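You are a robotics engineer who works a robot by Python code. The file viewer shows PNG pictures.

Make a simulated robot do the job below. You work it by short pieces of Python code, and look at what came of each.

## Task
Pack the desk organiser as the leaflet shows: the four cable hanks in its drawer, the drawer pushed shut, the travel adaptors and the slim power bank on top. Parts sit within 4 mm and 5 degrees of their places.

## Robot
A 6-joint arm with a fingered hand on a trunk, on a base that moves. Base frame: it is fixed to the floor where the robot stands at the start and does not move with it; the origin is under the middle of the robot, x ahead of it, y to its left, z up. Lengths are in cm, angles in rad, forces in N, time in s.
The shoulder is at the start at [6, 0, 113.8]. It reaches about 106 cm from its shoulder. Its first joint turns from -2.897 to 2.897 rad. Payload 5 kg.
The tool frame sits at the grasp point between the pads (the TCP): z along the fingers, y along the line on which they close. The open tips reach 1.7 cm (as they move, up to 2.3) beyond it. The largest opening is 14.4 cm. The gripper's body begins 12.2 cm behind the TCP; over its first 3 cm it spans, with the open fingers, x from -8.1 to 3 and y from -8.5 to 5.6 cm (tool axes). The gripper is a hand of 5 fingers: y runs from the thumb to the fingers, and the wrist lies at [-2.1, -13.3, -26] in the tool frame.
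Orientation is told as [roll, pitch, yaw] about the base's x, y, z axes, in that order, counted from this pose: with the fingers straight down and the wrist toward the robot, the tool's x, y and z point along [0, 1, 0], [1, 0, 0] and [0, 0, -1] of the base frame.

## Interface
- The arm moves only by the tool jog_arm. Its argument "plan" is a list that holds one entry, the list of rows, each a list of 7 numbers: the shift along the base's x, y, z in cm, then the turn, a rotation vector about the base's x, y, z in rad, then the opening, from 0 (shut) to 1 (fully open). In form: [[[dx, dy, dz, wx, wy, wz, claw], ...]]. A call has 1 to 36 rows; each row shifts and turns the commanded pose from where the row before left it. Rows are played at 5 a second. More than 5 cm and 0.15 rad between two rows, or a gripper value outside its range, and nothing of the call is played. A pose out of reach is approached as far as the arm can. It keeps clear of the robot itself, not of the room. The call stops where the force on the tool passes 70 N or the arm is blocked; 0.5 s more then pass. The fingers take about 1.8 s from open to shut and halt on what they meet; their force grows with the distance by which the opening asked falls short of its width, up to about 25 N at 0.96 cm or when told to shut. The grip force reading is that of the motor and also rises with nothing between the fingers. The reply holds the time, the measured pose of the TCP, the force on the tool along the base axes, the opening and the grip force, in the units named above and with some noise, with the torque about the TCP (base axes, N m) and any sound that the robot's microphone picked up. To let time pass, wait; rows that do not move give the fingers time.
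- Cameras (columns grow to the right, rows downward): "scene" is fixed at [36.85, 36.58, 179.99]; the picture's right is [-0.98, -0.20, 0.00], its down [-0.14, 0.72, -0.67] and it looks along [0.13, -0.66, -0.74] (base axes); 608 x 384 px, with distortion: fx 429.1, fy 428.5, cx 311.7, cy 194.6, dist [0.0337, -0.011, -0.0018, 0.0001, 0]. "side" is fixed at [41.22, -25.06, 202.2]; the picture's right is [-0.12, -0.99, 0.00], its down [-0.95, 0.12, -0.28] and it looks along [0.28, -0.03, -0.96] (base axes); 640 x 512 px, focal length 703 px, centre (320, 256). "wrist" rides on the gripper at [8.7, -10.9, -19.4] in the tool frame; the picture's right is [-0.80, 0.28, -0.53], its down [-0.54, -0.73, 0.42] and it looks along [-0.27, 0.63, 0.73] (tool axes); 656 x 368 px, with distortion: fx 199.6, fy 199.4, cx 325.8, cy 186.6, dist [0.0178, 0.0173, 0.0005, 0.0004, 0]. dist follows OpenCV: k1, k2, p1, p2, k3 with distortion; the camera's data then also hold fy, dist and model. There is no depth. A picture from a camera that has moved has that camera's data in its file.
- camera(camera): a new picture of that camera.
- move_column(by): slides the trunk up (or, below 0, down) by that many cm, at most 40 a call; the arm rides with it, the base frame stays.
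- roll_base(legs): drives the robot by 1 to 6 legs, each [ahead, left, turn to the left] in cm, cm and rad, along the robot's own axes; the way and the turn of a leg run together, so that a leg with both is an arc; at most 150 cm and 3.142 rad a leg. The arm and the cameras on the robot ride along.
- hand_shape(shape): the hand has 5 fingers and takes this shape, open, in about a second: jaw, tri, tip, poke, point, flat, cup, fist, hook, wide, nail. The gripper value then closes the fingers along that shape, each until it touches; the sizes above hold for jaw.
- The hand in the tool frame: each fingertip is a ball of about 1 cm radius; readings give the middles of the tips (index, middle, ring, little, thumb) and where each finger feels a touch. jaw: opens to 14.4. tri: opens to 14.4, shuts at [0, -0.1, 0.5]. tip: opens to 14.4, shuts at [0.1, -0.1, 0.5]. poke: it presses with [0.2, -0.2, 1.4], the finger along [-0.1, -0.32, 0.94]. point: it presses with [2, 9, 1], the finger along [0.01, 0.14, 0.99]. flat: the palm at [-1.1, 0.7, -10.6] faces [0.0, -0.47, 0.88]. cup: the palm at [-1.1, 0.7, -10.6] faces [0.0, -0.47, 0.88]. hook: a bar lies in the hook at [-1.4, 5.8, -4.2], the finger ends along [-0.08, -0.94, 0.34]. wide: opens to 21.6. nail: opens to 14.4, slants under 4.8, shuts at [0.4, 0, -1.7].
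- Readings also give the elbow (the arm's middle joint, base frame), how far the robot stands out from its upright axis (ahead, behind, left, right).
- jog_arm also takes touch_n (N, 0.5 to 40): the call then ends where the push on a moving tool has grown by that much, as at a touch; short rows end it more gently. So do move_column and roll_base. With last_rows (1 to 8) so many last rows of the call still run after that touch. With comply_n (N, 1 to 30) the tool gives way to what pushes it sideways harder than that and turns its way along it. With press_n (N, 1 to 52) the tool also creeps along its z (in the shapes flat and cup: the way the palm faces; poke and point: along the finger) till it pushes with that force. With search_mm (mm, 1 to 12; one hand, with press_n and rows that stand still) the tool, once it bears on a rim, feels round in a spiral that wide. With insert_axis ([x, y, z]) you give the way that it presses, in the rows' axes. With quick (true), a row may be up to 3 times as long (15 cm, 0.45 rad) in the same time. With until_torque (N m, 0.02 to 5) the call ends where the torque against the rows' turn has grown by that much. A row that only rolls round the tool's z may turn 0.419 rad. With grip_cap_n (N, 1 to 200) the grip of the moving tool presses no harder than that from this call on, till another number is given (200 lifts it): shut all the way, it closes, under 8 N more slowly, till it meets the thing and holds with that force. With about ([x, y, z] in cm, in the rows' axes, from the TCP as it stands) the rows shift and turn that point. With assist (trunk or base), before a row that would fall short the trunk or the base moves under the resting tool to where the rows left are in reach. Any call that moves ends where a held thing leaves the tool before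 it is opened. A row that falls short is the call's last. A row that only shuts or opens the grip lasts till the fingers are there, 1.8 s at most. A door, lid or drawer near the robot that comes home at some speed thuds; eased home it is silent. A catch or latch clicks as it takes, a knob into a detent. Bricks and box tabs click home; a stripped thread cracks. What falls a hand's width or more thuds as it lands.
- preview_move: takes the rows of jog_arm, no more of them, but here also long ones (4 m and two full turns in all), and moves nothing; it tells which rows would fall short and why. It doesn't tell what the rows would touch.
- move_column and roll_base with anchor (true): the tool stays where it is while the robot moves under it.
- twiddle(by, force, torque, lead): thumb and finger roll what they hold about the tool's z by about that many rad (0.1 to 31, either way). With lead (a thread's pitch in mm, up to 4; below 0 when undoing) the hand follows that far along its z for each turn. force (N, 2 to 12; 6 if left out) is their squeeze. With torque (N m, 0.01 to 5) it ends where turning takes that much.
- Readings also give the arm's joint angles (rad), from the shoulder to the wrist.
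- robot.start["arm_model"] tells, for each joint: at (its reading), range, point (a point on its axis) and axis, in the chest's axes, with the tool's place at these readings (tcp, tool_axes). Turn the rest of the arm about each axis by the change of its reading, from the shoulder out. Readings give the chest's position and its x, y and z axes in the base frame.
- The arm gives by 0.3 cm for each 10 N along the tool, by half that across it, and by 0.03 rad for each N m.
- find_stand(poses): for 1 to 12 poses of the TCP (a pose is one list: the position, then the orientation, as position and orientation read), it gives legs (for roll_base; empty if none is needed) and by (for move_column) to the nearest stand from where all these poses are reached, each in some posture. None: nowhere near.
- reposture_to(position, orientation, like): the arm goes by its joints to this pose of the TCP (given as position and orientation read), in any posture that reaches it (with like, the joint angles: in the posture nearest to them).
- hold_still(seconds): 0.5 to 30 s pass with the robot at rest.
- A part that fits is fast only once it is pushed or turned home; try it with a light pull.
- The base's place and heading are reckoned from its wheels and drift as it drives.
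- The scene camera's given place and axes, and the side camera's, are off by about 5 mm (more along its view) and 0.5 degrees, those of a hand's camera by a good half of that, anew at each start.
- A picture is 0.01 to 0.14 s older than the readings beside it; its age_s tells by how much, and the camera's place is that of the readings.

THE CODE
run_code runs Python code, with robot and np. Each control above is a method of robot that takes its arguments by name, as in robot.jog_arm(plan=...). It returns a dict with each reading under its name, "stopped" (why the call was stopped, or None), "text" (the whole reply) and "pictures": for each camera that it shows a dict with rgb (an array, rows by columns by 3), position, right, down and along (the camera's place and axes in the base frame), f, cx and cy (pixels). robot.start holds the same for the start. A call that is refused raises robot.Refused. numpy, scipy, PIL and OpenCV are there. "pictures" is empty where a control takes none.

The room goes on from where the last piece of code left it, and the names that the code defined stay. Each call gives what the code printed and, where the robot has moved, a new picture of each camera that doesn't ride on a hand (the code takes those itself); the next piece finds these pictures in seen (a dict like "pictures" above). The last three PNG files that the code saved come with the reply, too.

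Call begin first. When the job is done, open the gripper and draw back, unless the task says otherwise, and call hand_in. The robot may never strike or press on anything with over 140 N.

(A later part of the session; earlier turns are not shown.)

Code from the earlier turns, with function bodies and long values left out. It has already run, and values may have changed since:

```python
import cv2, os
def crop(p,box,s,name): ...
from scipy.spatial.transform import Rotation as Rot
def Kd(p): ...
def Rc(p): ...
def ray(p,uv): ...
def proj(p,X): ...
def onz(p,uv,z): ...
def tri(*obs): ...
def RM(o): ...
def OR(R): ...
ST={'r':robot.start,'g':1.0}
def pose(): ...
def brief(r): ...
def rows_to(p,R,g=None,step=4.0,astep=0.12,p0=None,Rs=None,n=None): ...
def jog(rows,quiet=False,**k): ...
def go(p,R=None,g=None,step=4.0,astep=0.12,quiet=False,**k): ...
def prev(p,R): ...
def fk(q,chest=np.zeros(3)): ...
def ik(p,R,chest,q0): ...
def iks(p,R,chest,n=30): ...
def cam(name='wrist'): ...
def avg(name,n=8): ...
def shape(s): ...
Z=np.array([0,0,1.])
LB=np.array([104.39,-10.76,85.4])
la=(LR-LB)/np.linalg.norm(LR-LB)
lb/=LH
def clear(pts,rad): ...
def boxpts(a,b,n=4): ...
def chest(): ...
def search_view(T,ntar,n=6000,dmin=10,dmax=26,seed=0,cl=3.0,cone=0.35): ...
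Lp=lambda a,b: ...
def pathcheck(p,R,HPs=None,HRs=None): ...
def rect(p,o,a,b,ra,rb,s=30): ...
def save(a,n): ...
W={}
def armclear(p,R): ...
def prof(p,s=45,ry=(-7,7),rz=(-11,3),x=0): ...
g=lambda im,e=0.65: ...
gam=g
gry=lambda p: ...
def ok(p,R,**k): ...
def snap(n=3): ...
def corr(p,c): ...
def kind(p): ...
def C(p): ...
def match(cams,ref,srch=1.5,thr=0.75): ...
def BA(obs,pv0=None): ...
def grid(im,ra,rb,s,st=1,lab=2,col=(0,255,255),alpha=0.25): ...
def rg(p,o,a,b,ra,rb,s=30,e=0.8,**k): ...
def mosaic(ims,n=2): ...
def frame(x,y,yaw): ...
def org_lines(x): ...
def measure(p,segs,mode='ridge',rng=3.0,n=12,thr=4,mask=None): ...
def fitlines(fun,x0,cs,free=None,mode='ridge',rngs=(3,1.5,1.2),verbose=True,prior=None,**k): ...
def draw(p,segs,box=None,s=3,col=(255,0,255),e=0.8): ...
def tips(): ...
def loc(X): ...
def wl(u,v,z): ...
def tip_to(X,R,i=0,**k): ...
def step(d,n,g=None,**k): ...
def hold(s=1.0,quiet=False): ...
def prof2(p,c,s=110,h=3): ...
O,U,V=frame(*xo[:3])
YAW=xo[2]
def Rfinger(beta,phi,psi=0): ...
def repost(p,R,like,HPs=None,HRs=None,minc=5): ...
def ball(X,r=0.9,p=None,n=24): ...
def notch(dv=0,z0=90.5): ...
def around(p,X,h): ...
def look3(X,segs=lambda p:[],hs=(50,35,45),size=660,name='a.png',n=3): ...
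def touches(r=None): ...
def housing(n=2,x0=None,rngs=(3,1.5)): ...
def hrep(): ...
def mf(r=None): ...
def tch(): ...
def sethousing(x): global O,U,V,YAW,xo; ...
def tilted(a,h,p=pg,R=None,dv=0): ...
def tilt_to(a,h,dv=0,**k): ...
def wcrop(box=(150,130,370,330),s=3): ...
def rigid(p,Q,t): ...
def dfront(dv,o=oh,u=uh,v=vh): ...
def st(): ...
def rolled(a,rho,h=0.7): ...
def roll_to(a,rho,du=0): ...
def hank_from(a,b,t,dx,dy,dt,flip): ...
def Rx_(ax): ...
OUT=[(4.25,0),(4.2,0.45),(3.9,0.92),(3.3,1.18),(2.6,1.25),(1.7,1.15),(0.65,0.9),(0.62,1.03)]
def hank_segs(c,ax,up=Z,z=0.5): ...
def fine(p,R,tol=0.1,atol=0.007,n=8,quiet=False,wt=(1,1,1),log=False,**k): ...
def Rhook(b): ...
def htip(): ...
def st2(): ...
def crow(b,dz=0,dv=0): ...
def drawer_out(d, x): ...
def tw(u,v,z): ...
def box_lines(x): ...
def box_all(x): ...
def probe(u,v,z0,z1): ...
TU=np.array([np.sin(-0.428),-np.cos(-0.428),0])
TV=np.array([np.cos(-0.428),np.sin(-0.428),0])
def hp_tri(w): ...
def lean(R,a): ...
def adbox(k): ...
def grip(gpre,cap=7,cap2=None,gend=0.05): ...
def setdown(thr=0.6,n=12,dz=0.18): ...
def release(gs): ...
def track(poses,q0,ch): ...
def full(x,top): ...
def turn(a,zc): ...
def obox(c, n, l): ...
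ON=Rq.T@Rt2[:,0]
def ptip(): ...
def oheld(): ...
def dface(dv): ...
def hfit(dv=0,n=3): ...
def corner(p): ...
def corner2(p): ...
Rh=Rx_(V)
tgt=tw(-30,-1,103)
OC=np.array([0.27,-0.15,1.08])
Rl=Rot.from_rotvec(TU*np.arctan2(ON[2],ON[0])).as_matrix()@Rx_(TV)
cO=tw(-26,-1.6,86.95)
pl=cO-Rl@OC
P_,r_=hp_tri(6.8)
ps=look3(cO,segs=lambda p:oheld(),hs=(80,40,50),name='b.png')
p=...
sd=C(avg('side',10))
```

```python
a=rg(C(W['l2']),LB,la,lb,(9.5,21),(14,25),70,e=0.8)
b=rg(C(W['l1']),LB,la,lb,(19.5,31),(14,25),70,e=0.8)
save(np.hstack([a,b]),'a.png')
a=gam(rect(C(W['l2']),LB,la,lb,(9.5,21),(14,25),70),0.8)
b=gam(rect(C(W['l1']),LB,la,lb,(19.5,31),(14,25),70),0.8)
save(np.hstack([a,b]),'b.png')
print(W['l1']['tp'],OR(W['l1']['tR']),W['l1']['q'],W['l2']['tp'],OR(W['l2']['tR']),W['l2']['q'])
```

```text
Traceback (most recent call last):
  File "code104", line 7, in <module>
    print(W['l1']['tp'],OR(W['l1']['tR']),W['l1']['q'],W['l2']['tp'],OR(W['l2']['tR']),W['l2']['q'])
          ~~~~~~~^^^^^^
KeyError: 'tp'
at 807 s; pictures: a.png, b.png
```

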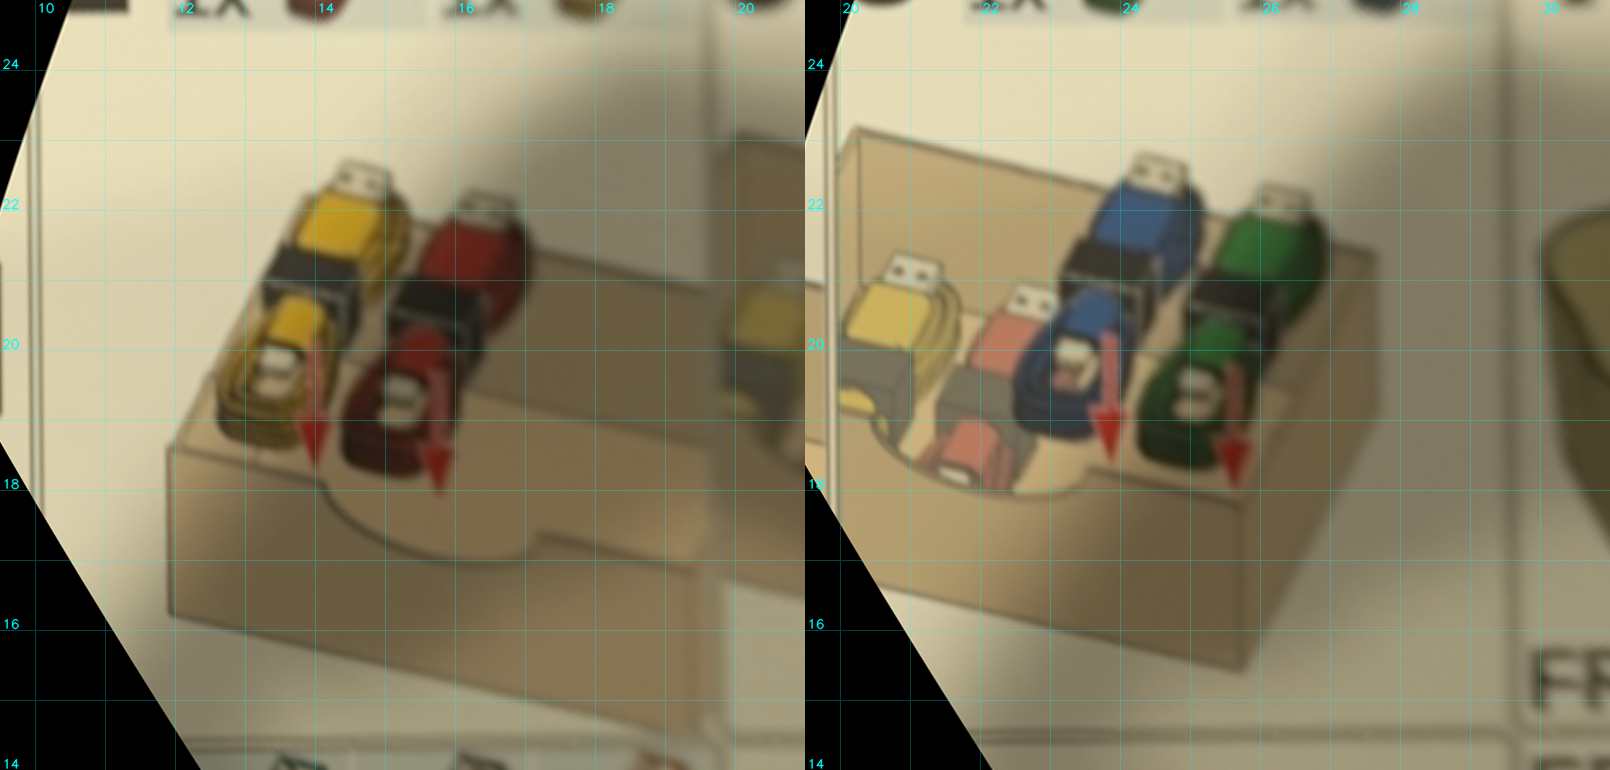

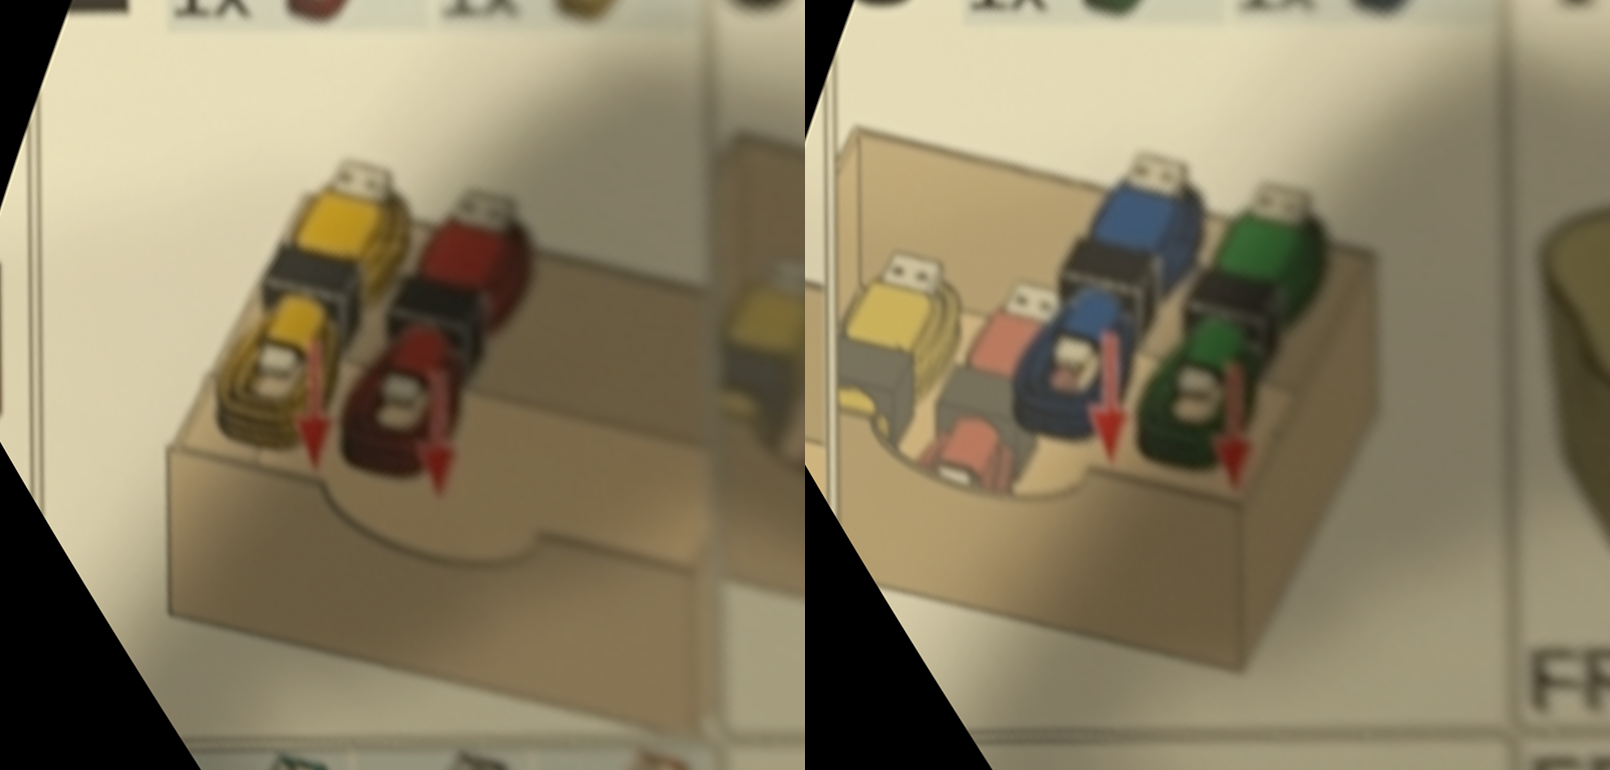

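```python
print(OUT)
S_=100
def panel(k,ra,rb): return rect(C(W[k]),LB,la,lb,ra,rb,S_).astype(float)
P3=panel('l1',(19.5,29),(14.5,24)); P2=panel('l2',(10.5,20),(14,23.5))
def sharp(im):
    b=cv2.GaussianBlur(im,(0,0),9); l=cv2.GaussianBlur(im.mean(2),(0,0),60)[...,None]
    o=(im+1.2*(im-b))/l*150
    return np.clip(o,0,255).astype(np.uint8)
def gr(im,st=50):
    im=im.copy()
    for x in range(0,im.shape[1],st): cv2.line(im,(x,0),(x,8),(0,0,255),1); cv2.putText(im,str(x),(x+1,20),0,0.33,(0,0,255),1)
    for y in range(0,im.shape[0],st): cv2.line(im,(0,y),(8,y),(0,0,255),1); cv2.putText(im,str(y),(10,y+4),0,0.33,(0,0,255),1)
    return im
save(gr(sharp(P3)),'a.png'); save(gr(sharp(P2)),'b.png')
```

```text
[(4.25, 0), (4.2, 0.45), (3.9, 0.92), (3.3, 1.18), (2.6, 1.25), (1.7, 1.15), (0.65, 0.9), (0.62, 1.03)]
at 807 s; pictures: a.png, b.png
```

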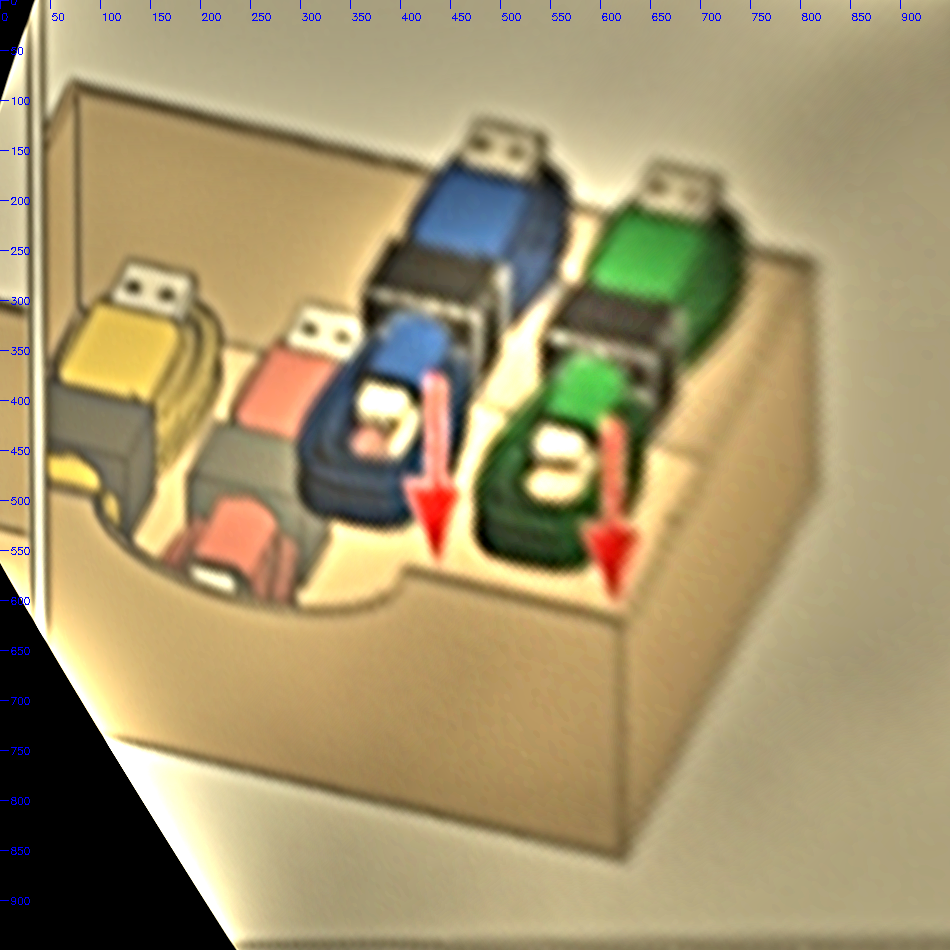

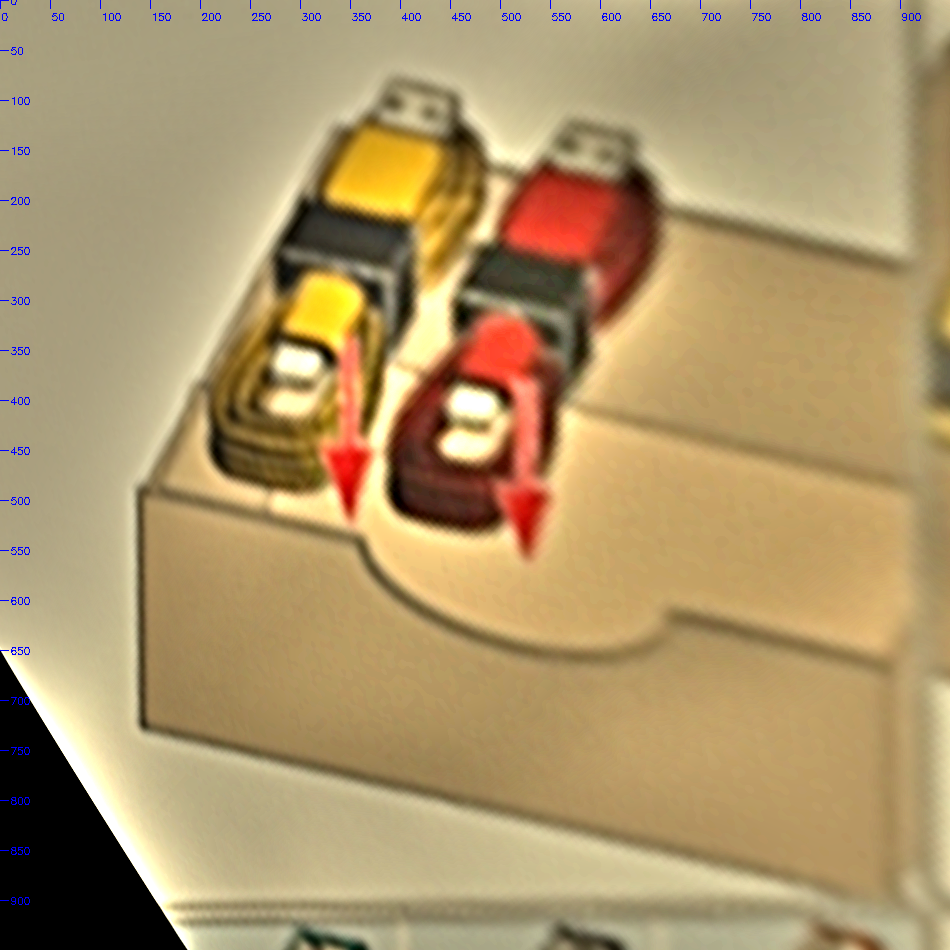

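```python
R1=Rx_(TV); p1=np.array([66,-22,122.]); print(ok(p1,R1))
Rp=np.array([Z,np.cross(TV,Z),TV]).T; print(np.linalg.det(Rp))
p2=np.array([76,-28,140.])
q=np.array(ST['r']['joint angles'])
for t in np.linspace(0,1,7):
    R=Rot.from_rotvec(t*Rot.from_matrix(Rp@R1.T).as_rotvec()).as_matrix()@R1
    q,e=ik(p1+(p2-p1)*t,R,chest(),q); print(q,round(e,2))
sd=C(cam('side')); print(proj(sd,[p2,p2-15*TV]))
```

```text
True
1.0
[ 0.12  0.19  0.    1.54 -1.27  1.99  1.26] 0.0
[ 0.09  0.06  0.    1.66 -1.24  1.75  1.55] 0.0
[ 0.07 -0.05  0.    1.79 -1.27  1.54  1.85] 0.0
[ 0.04 -0.13  0.    1.91 -1.39  1.36  2.18] 0.0
[ 0.03 -0.17  0.    2.01 -1.59  1.23  2.55] 0.0
[ 0.04 -0.16  0.    2.08 -1.87  1.19  2.95] 0.0
[ 0.02 -0.08  0.    2.   -1.99  1.31  3.  ] 3.3
[[308.41  92.67]
 [257.74 231.43]]
at 807 s; pictures: scene, side
```

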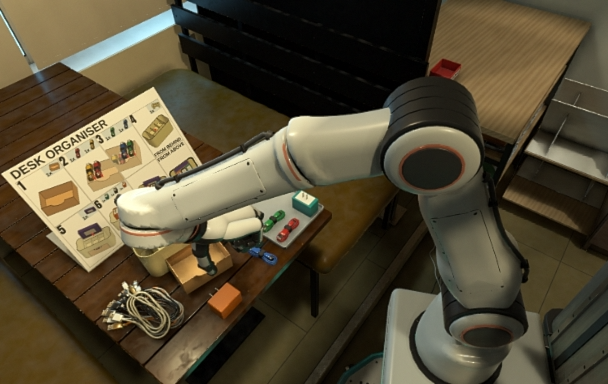

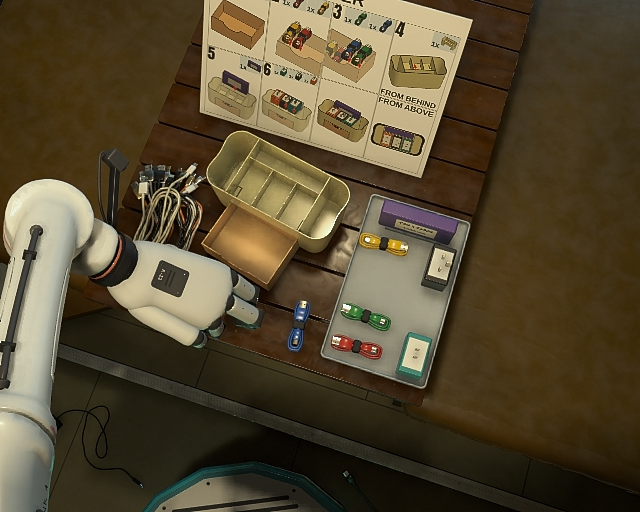

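```python
cp=sd['position']; best=[]
q0=np.array(ST['r']['joint angles']); q1,e=ik(p1,R1,chest(),q0)
for p2 in ([60,-35,145.],[66,-35,145.],[66,-40,140.],[55,-38,150.]):
    p2=np.array(p2); xx=(cp-p2)/np.linalg.norm(cp-p2)
    for az in np.arange(-2.4,0.5,0.3):
        zz=np.array([np.cos(az),np.sin(az),0]); zz-=xx*(zz@xx); zz/=np.linalg.norm(zz)
        Rp=np.array([xx,np.cross(zz,xx),zz]).T; q=q1.copy(); em=0; mm=9
        for t in np.linspace(0,1,8):
            R=Rot.from_rotvec(t*Rot.from_matrix(Rp@R1.T).as_rotvec()).as_matrix()@R1
            q,e=ik(p1+(p2-p1)*t,R,chest(),q); em=max(em,e); mm=min(mm,abs(q[5]))
        if em<0.05: print(p2,round(az,1),q,round(mm,2),proj(sd,p2)[0])
```

```text
[ 60. -35. 145.] -1.5 [ 0.11  0.3   0.    1.53 -2.57  2.74  2.63] 1.96 [410.32 221.76]
[ 60. -35. 145.] 0.3 [ 1.1  -0.22  0.    2.36  1.93  1.41 -1.33] 0.31 [410.32 221.76]
[ 66. -35. 145.] -1.5 [ 0.1   0.48  0.    1.24 -2.6   2.78  2.58] 1.96 [399.87 157.16]
[ 66. -35. 145.] 0.3 [ 0.94 -0.06  0.    2.27 -0.2  -1.46  2.5 ] 0.19 [399.87 157.16]
[ 66. -40. 140.] -1.5 [ 0.18  0.55  0.    1.3  -2.46  2.59  2.85] 1.93 [446.68 173.51]
[ 66. -40. 140.] 0.3 [ 1.02  0.12  0.    2.18 -0.21 -1.61  2.48] 0.1 [446.68 173.51]
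[ 55. -38. 150.] -1.5 [ 0.19  0.17  0.    1.64 -2.62  2.65  2.62] 1.96 [467.18 257.54]
[ 55. -38. 150.] -0.0 [ 1.11 -0.47  0.    2.42  2.23  1.02 -1.27] 0.07 [467.18 257.54]
[ 55. -38. 150.] 0.3 [ 1.29 -0.27  0.    2.23  1.71  1.42 -1.15] 0.45 [467.18 257.54]
at 807 s; pictures: none, as the robot has not moved
```

```python
p2=np.array([60,-35,145.]); xx=(cp-p2)/np.linalg.norm(cp-p2); az=-1.5
zz=np.array([np.cos(az),np.sin(az),0]); zz-=xx*(zz@xx); zz/=np.linalg.norm(zz); Rp=np.array([xx,np.cross(zz,xx),zz]).T
go(p1,R1,quiet=True)
PF={}
def prof(name,x=1.0):
    hold(0.6,True); p,R=pose(); d=C(avg('side',5)); PF[name]=(d,p,R,np.array(ST['r']['fingertips']))
    im=rg(d,p+R[:,0]*x,R[:,1],-R[:,2],(-11,12),(-3,12),30,e=0.6)
    cv2.putText(im,name,(20,440),0,0.7,(255,255,0),2)
    for t in ST['r']['fingertips']: cv2.circle(im,(int((t[1]+11)*30),int((12+t[2])*30)),2,(255,0,255),-1)
    print(name,ST['r']['width'],ST['r']['fingertips']); return im
if ok(p2,Rp):
    go(p2,Rp,astep=0.1)
    ims=[]
    for g_ in (0.14,0.22,0.55,1.0):
        release([g_]); ims.append(prof('tri%.2f'%g_))
    save(mosaic(ims),'a.png')
    ims=[]
    for s_ in ('poke','point'):
        shape(s_); ims.append(prof(s_,x=0.2 if s_=='poke' else 2))
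    shape('tip'); release([0.15]); ims.append(prof('tip.15'))
    shape('jaw'); release([0.15]); ims.append(prof('jaw.15'))
    save(mosaic(ims),'b.png')
```

```text
pos [ 60.25 -34.94 144.81] ori [1.752, 0.305, -3.072] F [0.6, -0.1, 0.0] T [0.03, 0.01, -0.02] w 8.2 gf 0.1 stop None
released 2.03 None
tri0.14 2.03 [[1.22, 1.99, 0.59], [-1.16, 2.03, 0.59], [-3.53, -0.97, -7.84], [-5.25, -1.18, -8.6], [-0.09, -2.15, 0.4]]
released 3.09 None
tri0.22 3.09 [[1.16, 2.6, 0.63], [-1.24, 2.61, 0.62], [-3.53, -0.97, -7.84], [-5.25, -1.18, -8.6], [-0.02, -2.73, 0.38]]
released 7.66 None
tri0.55 7.66 [[1.24, 4.83, 0.54], [-1.24, 5.02, 0.61], [-3.53, -0.97, -7.84], [-5.25, -1.18, -8.6], [-0.01, -5.1, 0.37]]
released 13.73 None
tri1.00 13.73 [[1.26, 8.21, 0.37], [-1.17, 8.3, 0.67], [-3.53, -0.97, -7.84], [-5.25, -1.18, -8.6], [0.03, -8.33, 0.37]]
poke 0.0 [[0.29, 0.07, 0.41], [-1.33, -0.42, -6.67], [-3.56, -0.96, -7.96], [-5.23, -1.22, -8.79], [0.9, -0.42, -5.78]]
point 0.0 [[1.98, 8.85, 0.01], [-1.29, -0.97, -8.21], [-3.45, -1.38, -8.88], [-5.15, -1.48, -9.46], [2.48, 4.38, -3.86]]
released 2.04 None
tip.15 2.04 [[0.08, 2.0, 0.53], [-1.14, -0.52, -6.73], [-3.56, -1.02, -7.75], [-5.2, -1.07, -8.7], [0.05, -2.26, 0.38]]
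released 2.28 None
jaw.15 2.28 [[0.8, 2.1, 0.57], [-1.56, 2.16, 0.49], [-3.94, 2.23, 0.09], [-6.14, 2.49, -1.76], [-0.07, -2.23, 0.4]]
at 845 s; pictures: scene, side, a.png, b.png
```

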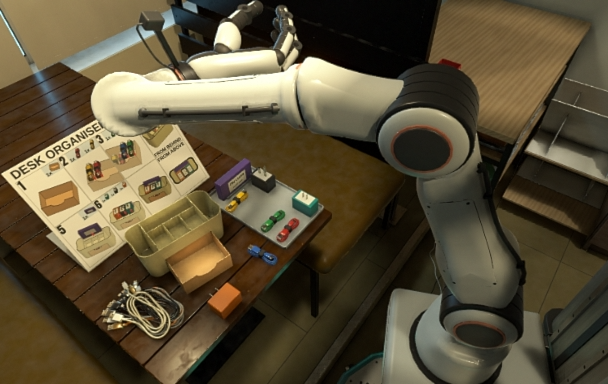

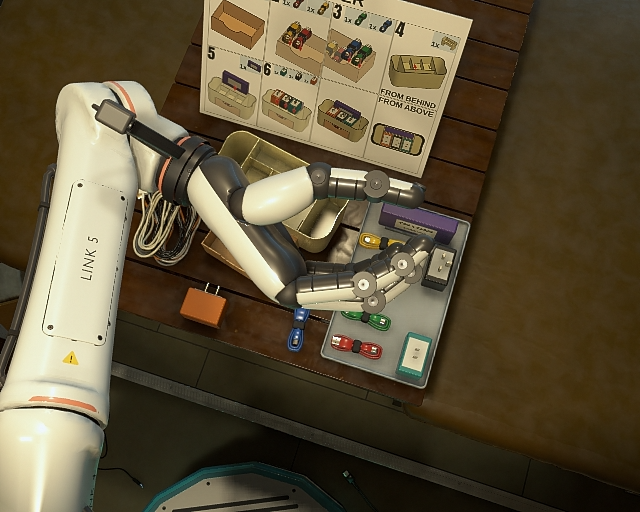

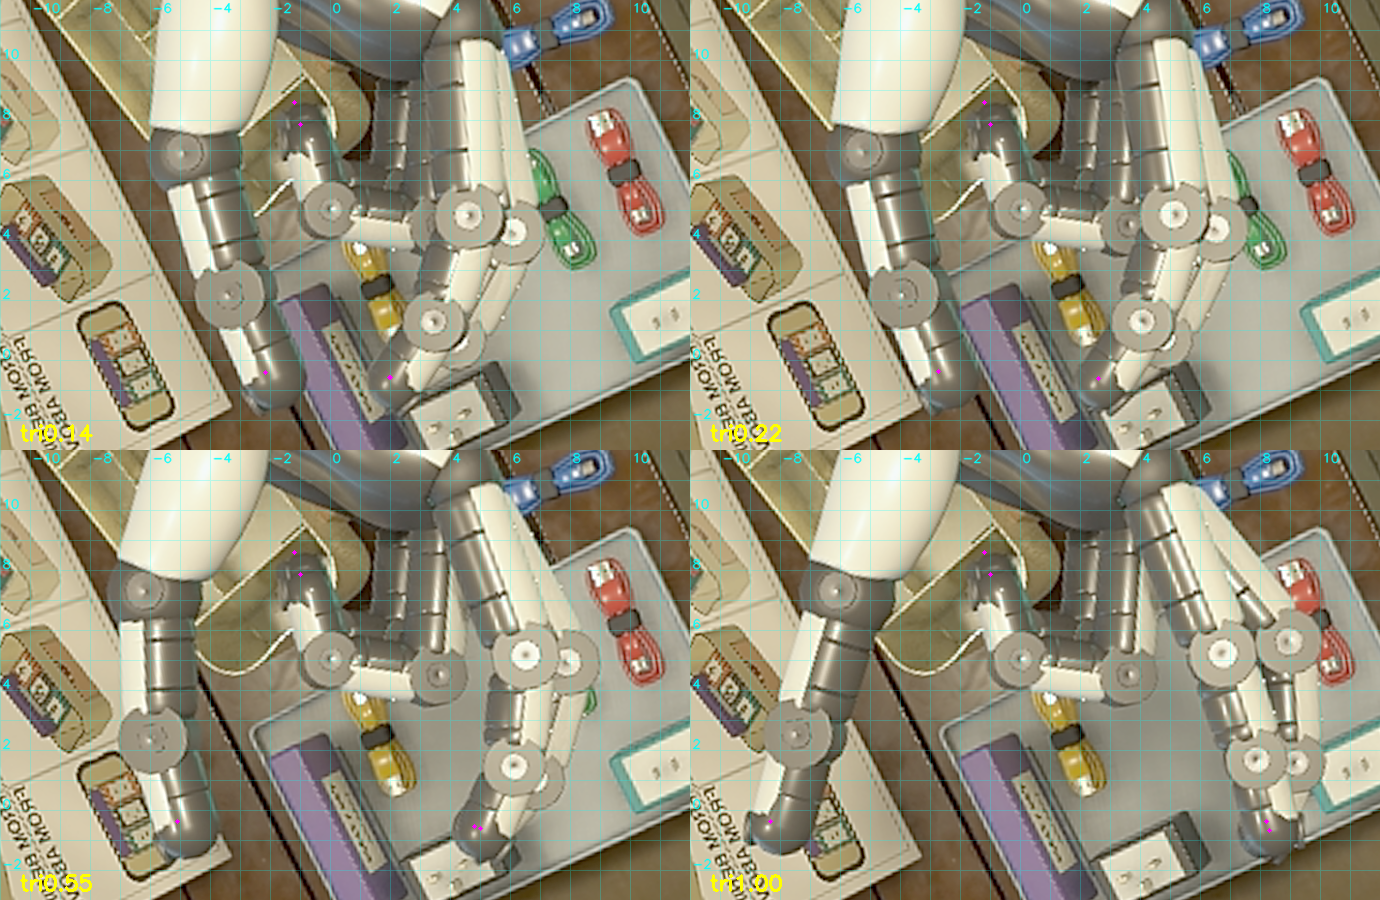

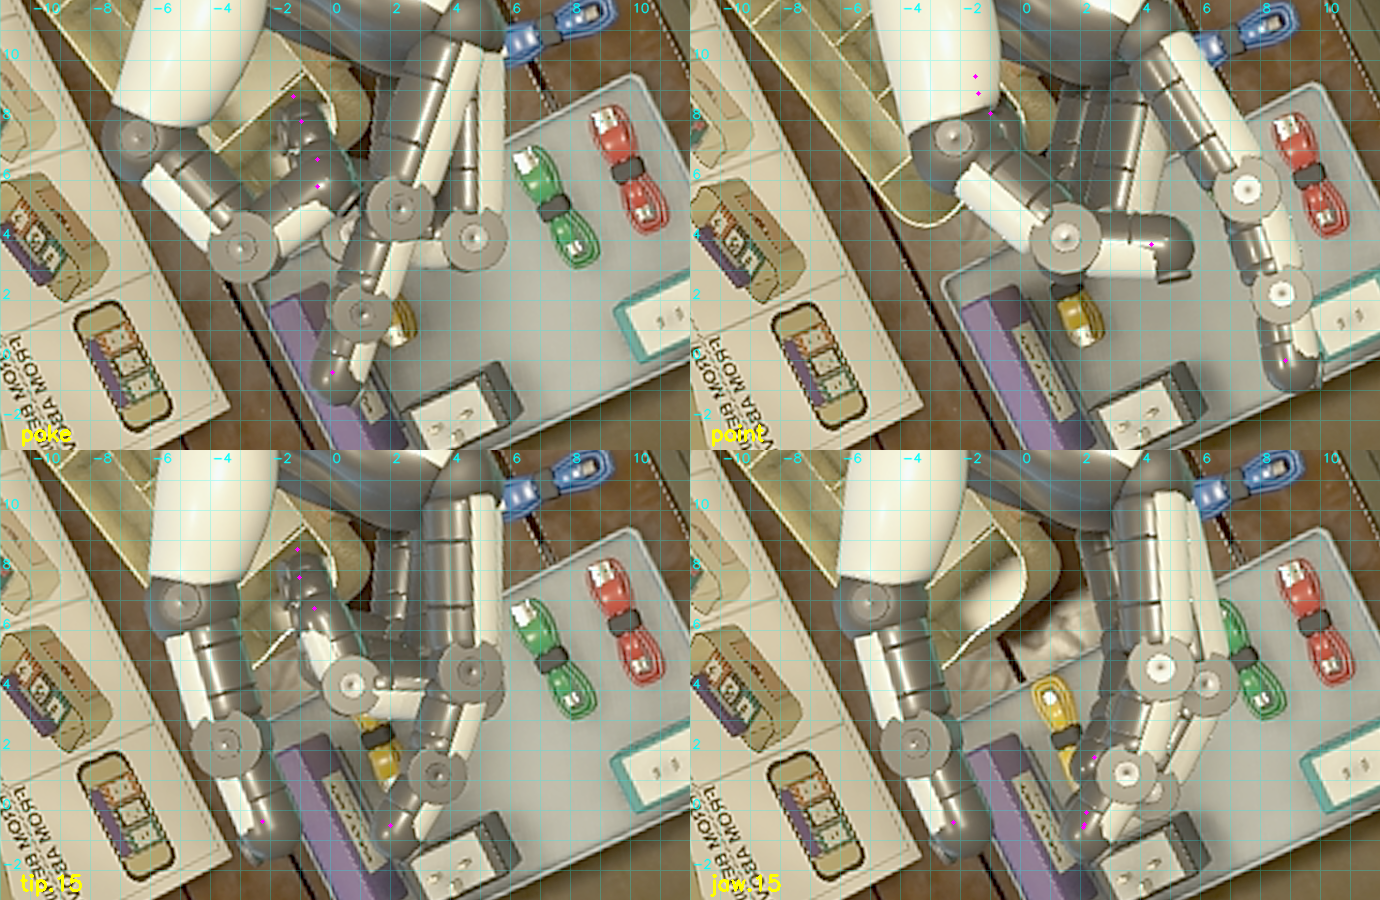

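```python
ims=[]
shape('nail'); release([0.3]); release([0.19]); ims.append(prof('nail.19',0.3)); release([0.14]); ims.append(prof('nail.14',0.3))
shape('tip'); release([0.06]); ims.append(prof('tip.06',0.1)); release([0.19]); ims.append(prof('tip.19',0.1))
save(mosaic(ims),'a.png')
ims=[]
for k in ['nail.19','nail.14','tip.06','tip.19']:
    d,p,R,t=PF[k]; ims.append(rg(d,p+R[:,0]*0.2,R[:,1],-R[:,2],(-6,6),(-3,5),60,e=0.6))
save(mosaic(ims),'b.png')
sd=C(avg('side',10)); sc=C(avg('scene',10)); W['sc_open']=sc
```

```text
released 4.2 None
released 2.81 None
nail.19 2.81 [[0.31, 2.4, -1.6], [-1.19, -0.47, -6.68], [-3.61, -0.95, -7.82], [-5.13, -1.24, -8.7], [0.28, -2.51, -1.82]]
released 1.95 None
nail.14 1.95 [[0.25, 2.08, -1.48], [-1.2, -0.46, -6.76], [-3.56, -1.02, -7.77], [-5.3, -1.17, -8.86], [0.35, -2.27, -1.71]]
released 0.77 None
tip.06 0.77 [[0.08, 1.45, 0.55], [-1.2, -0.46, -6.76], [-3.56, -1.02, -7.77], [-5.3, -1.17, -8.86], [-0.04, -1.56, 0.34]]
released 2.6 None
tip.19 2.6 [[-0.02, 2.29, 0.59], [-1.2, -0.46, -6.76], [-3.56, -1.02, -7.77], [-5.3, -1.17, -8.86], [-0.02, -2.46, 0.38]]
at 860 s; pictures: scene, side, a.png, b.png
```

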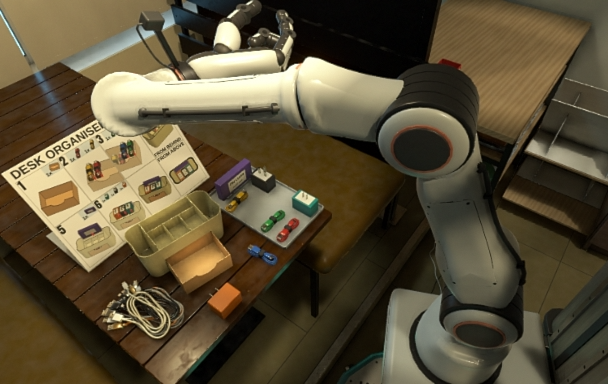

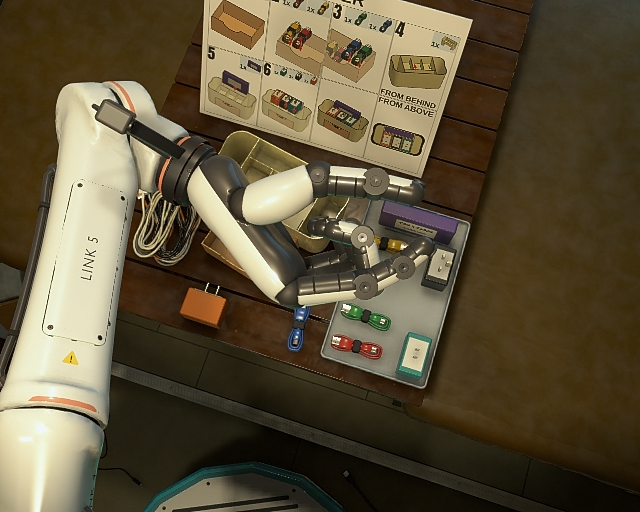

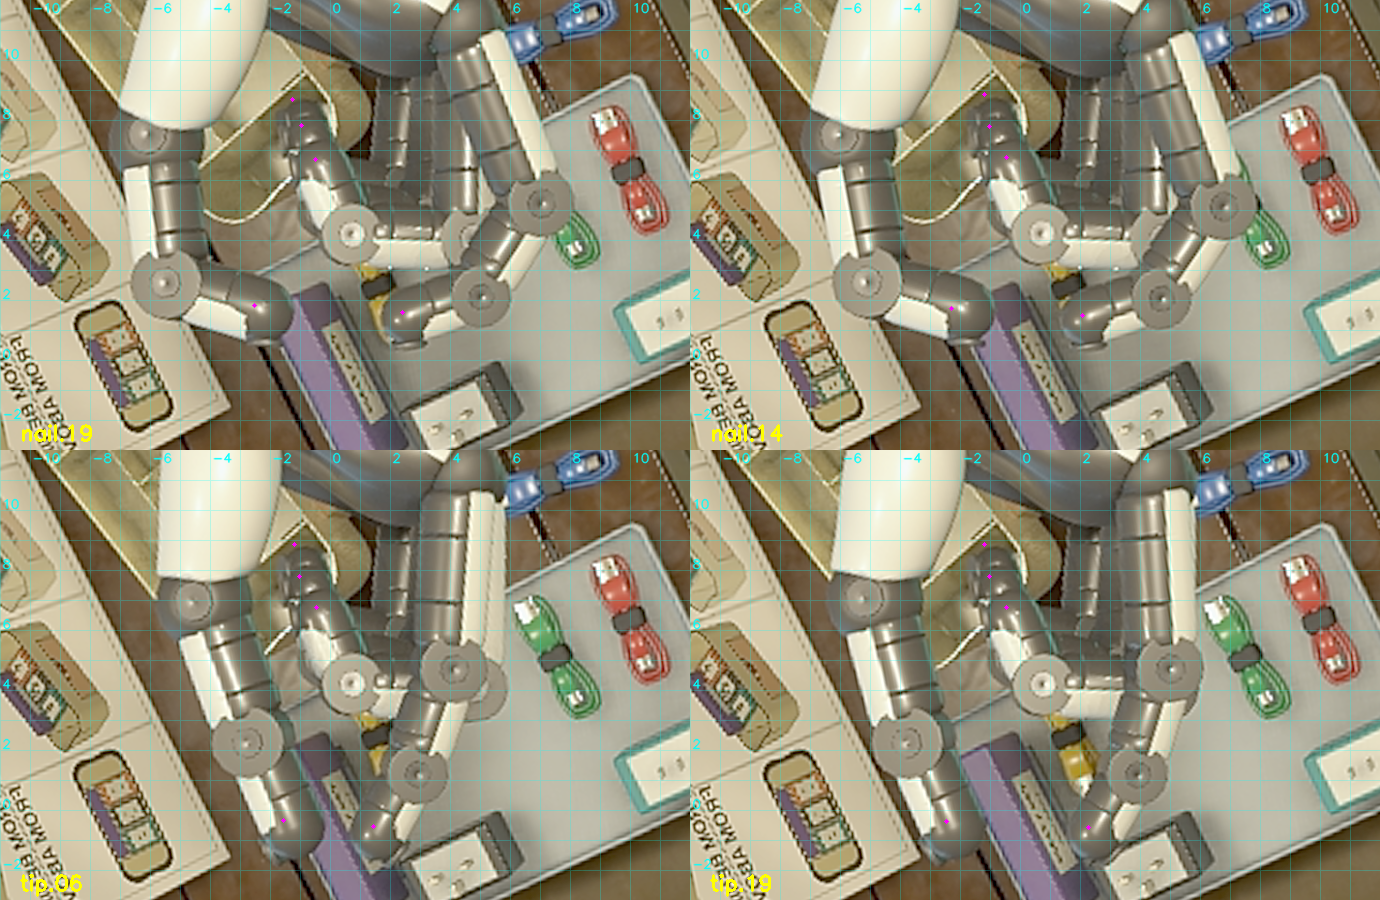

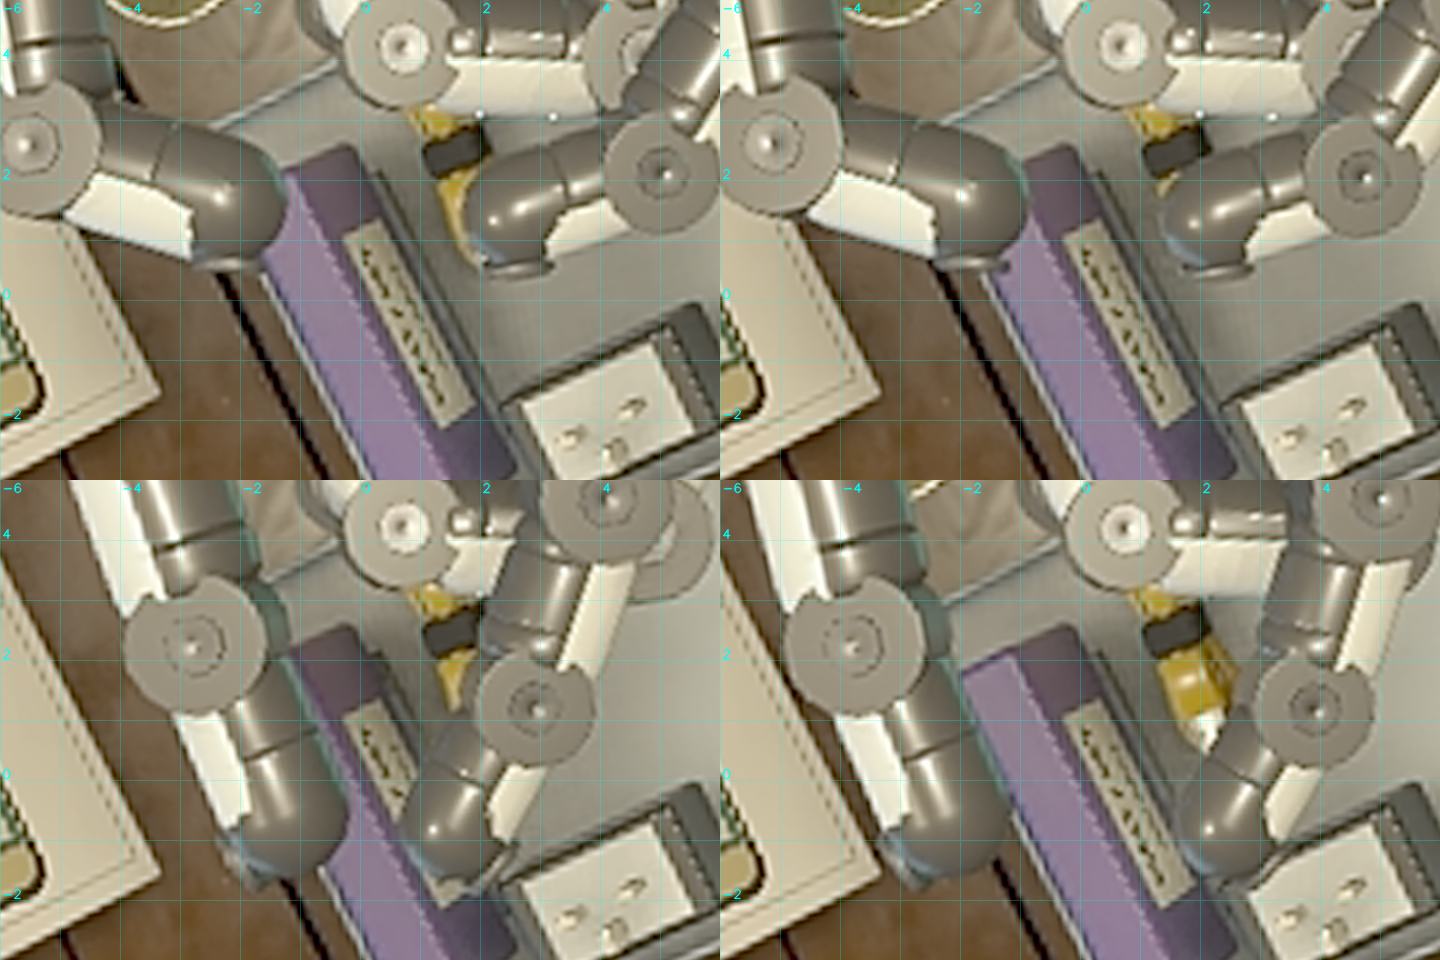

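```python
print(ok(p1,R1)); go(p1,R1,astep=0.1,quiet=True)
Rd=Rx_(V); pv=wl(5,-11,96); print(ok(pv,Rd)); go(pv,Rd,quiet=True)
wv=C(snap(5)); W['dv']=wv; print(loc(wv['position']))
def dr_lines(x):
    # x: cx,cy,yaw of drawer (centre), half width, half depth (wall mid lines), ztop front, slope
    o,U_,V_=frame(*x[:3]); P_=lambda u,v:o+u*U_+v*V_+(x[5]+x[6]*(v+x[4]))*Z
    return [(P_(-x[3],-x[4]+.4),P_(-x[3],x[4]-2.5)),(P_(x[3],-x[4]+.4),P_(x[3],x[4]-2.5)),(P_(-x[3]+.4,-x[4]),P_(-3,-x[4])),(P_(3,-x[4]),P_(x[3]-.4,-x[4]))]
c=wl(-0.1,-3.9,0); xd=np.array([c[0],c[1],YAW-0.045,6.45,4.9,90.3,0])
go(tw(-30,-3,104),Rd,quiet=True); hold(0.5,True); sd=C(avg('side',10)); print(hfit(n=8))
xd=fitlines(dr_lines,xd,[sd,W['sc_open'],wv],free=[0,1,2,3,5,6]); print(loc([xd[0],xd[1],0]),xd[2]-YAW)
save(mosaic([cv2.resize(draw(p,dr_lines(xd),around(p,wl(0,-4,88),h),660/(2*h),e=0.7),(660,660)) for p,h in [(sd,60),(W['sc_open'],45),(wv,130)]]),'a.png')
```

```text
True
True
[ -5.56  -2.47 115.48]
housing moved du -0.00 dv 0.00 dyaw -0.000
fit [78.181, -17.59, -0.681, 6.469, 4.9, 90.095, -0.01] [(48, 0.1), (48, 0.3), (48, 0.02)]
[-0.12 -3.83  0.  ] -0.04663801504668308
at 870 s; pictures: scene, side, a.png
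```

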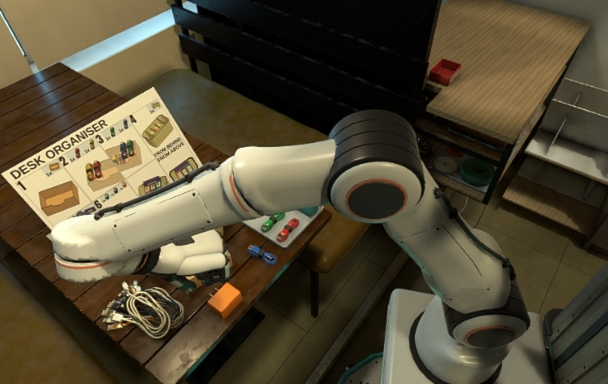

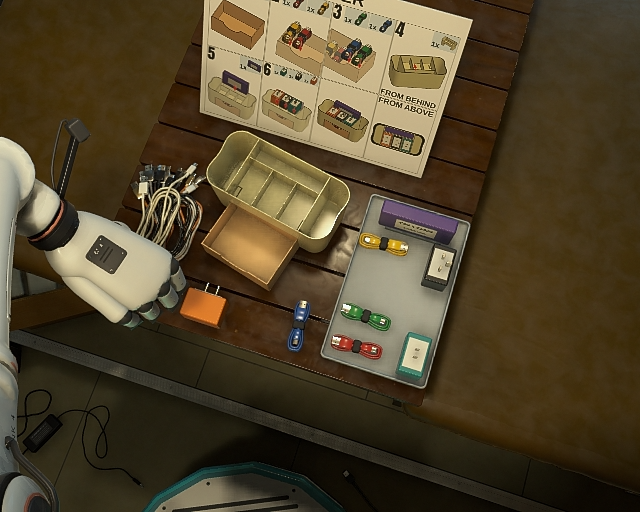

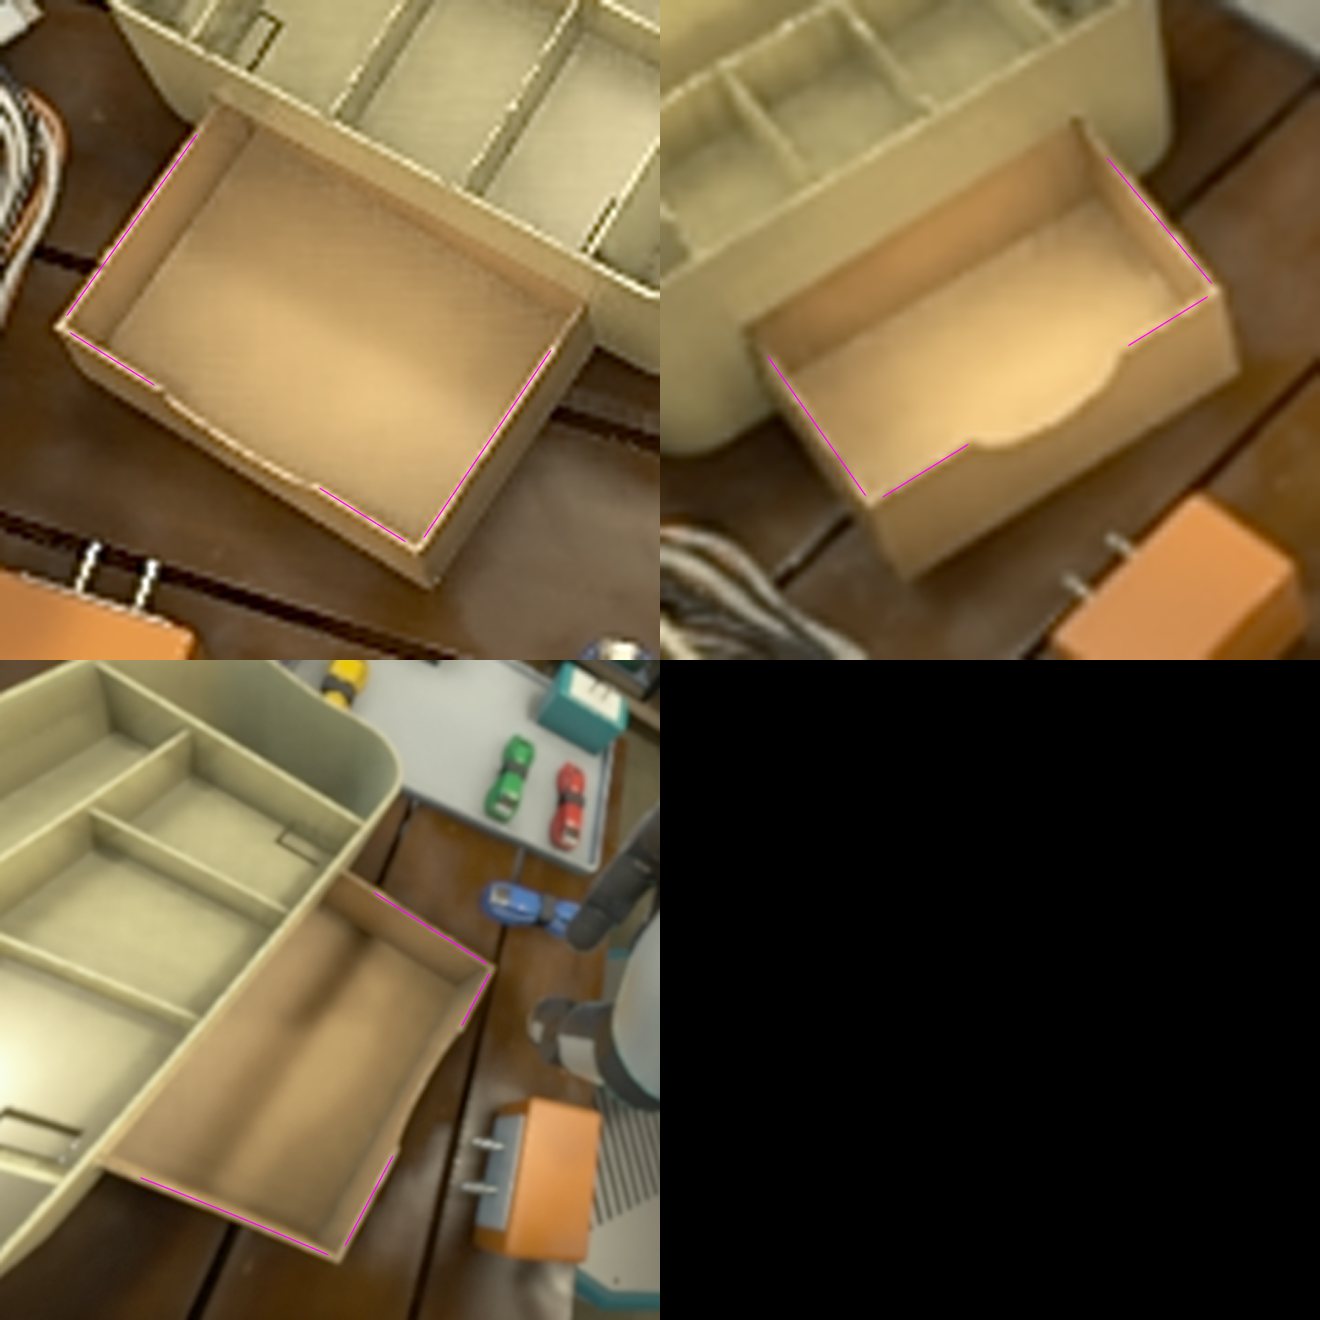

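```python
o_,U_,V_=frame(*xd[:3])
def fl_lines(x):
    P_=lambda u,v:o_+u*U_+v*V_+x[0]*Z
    return [(P_(-4.5,x[1]),P_(4,x[1])),(P_(-x[2],-3),P_(-x[2],3))]
def fl2(x):
    P_=lambda u,v:o_+u*U_+v*V_+x[0]*Z
    return [(P_(x[2],-3),P_(x[2],3)),(P_(-4,-4.82),P_(4,-4.82))]
for nm,p,f in [('side',sd,fl_lines),('scene',W['sc_open'],fl_lines),('wrist',wv,fl2)]:
    out=[]
    for k,t,uv,nn in measure(p,f([85.3,4.5,6.38]),'edge',2.5,thr=0.5):
        X=onz(p,uv,85.3)-o_; out.append((k,X@U_,X@V_))
    out=np.array(out); print(nm,[(k,np.round(np.median(out[out[:,0]==k],0)[1:],2).tolist(),int((out[:,0]==k).sum())) for k in (0,1)])
ims=[rg(p,o_+85.3*Z,U_,V_,(-8,8),(-6.5,6.5),40,e=0.8) for p in (sd,W['sc_open'],wv)]
save(mosaic(ims),'a.png')
save(rg(sd,tw(0,0,87.0),TU,TV,(-13,6),(-5,22),45,e=0.7),'b.png')
```

```text
side [(0, [3.0, 4.89], 3), (1, [-6.38, 0.0], 12)]
scene [(0, [-0.24, 4.66], 12), (1, [-6.2, 0.02], 12)]
wrist [(0, [6.34, -0.51], 10), (1, [-1.03, -4.96], 9)]
at 870 s; pictures: a.png, b.png
```

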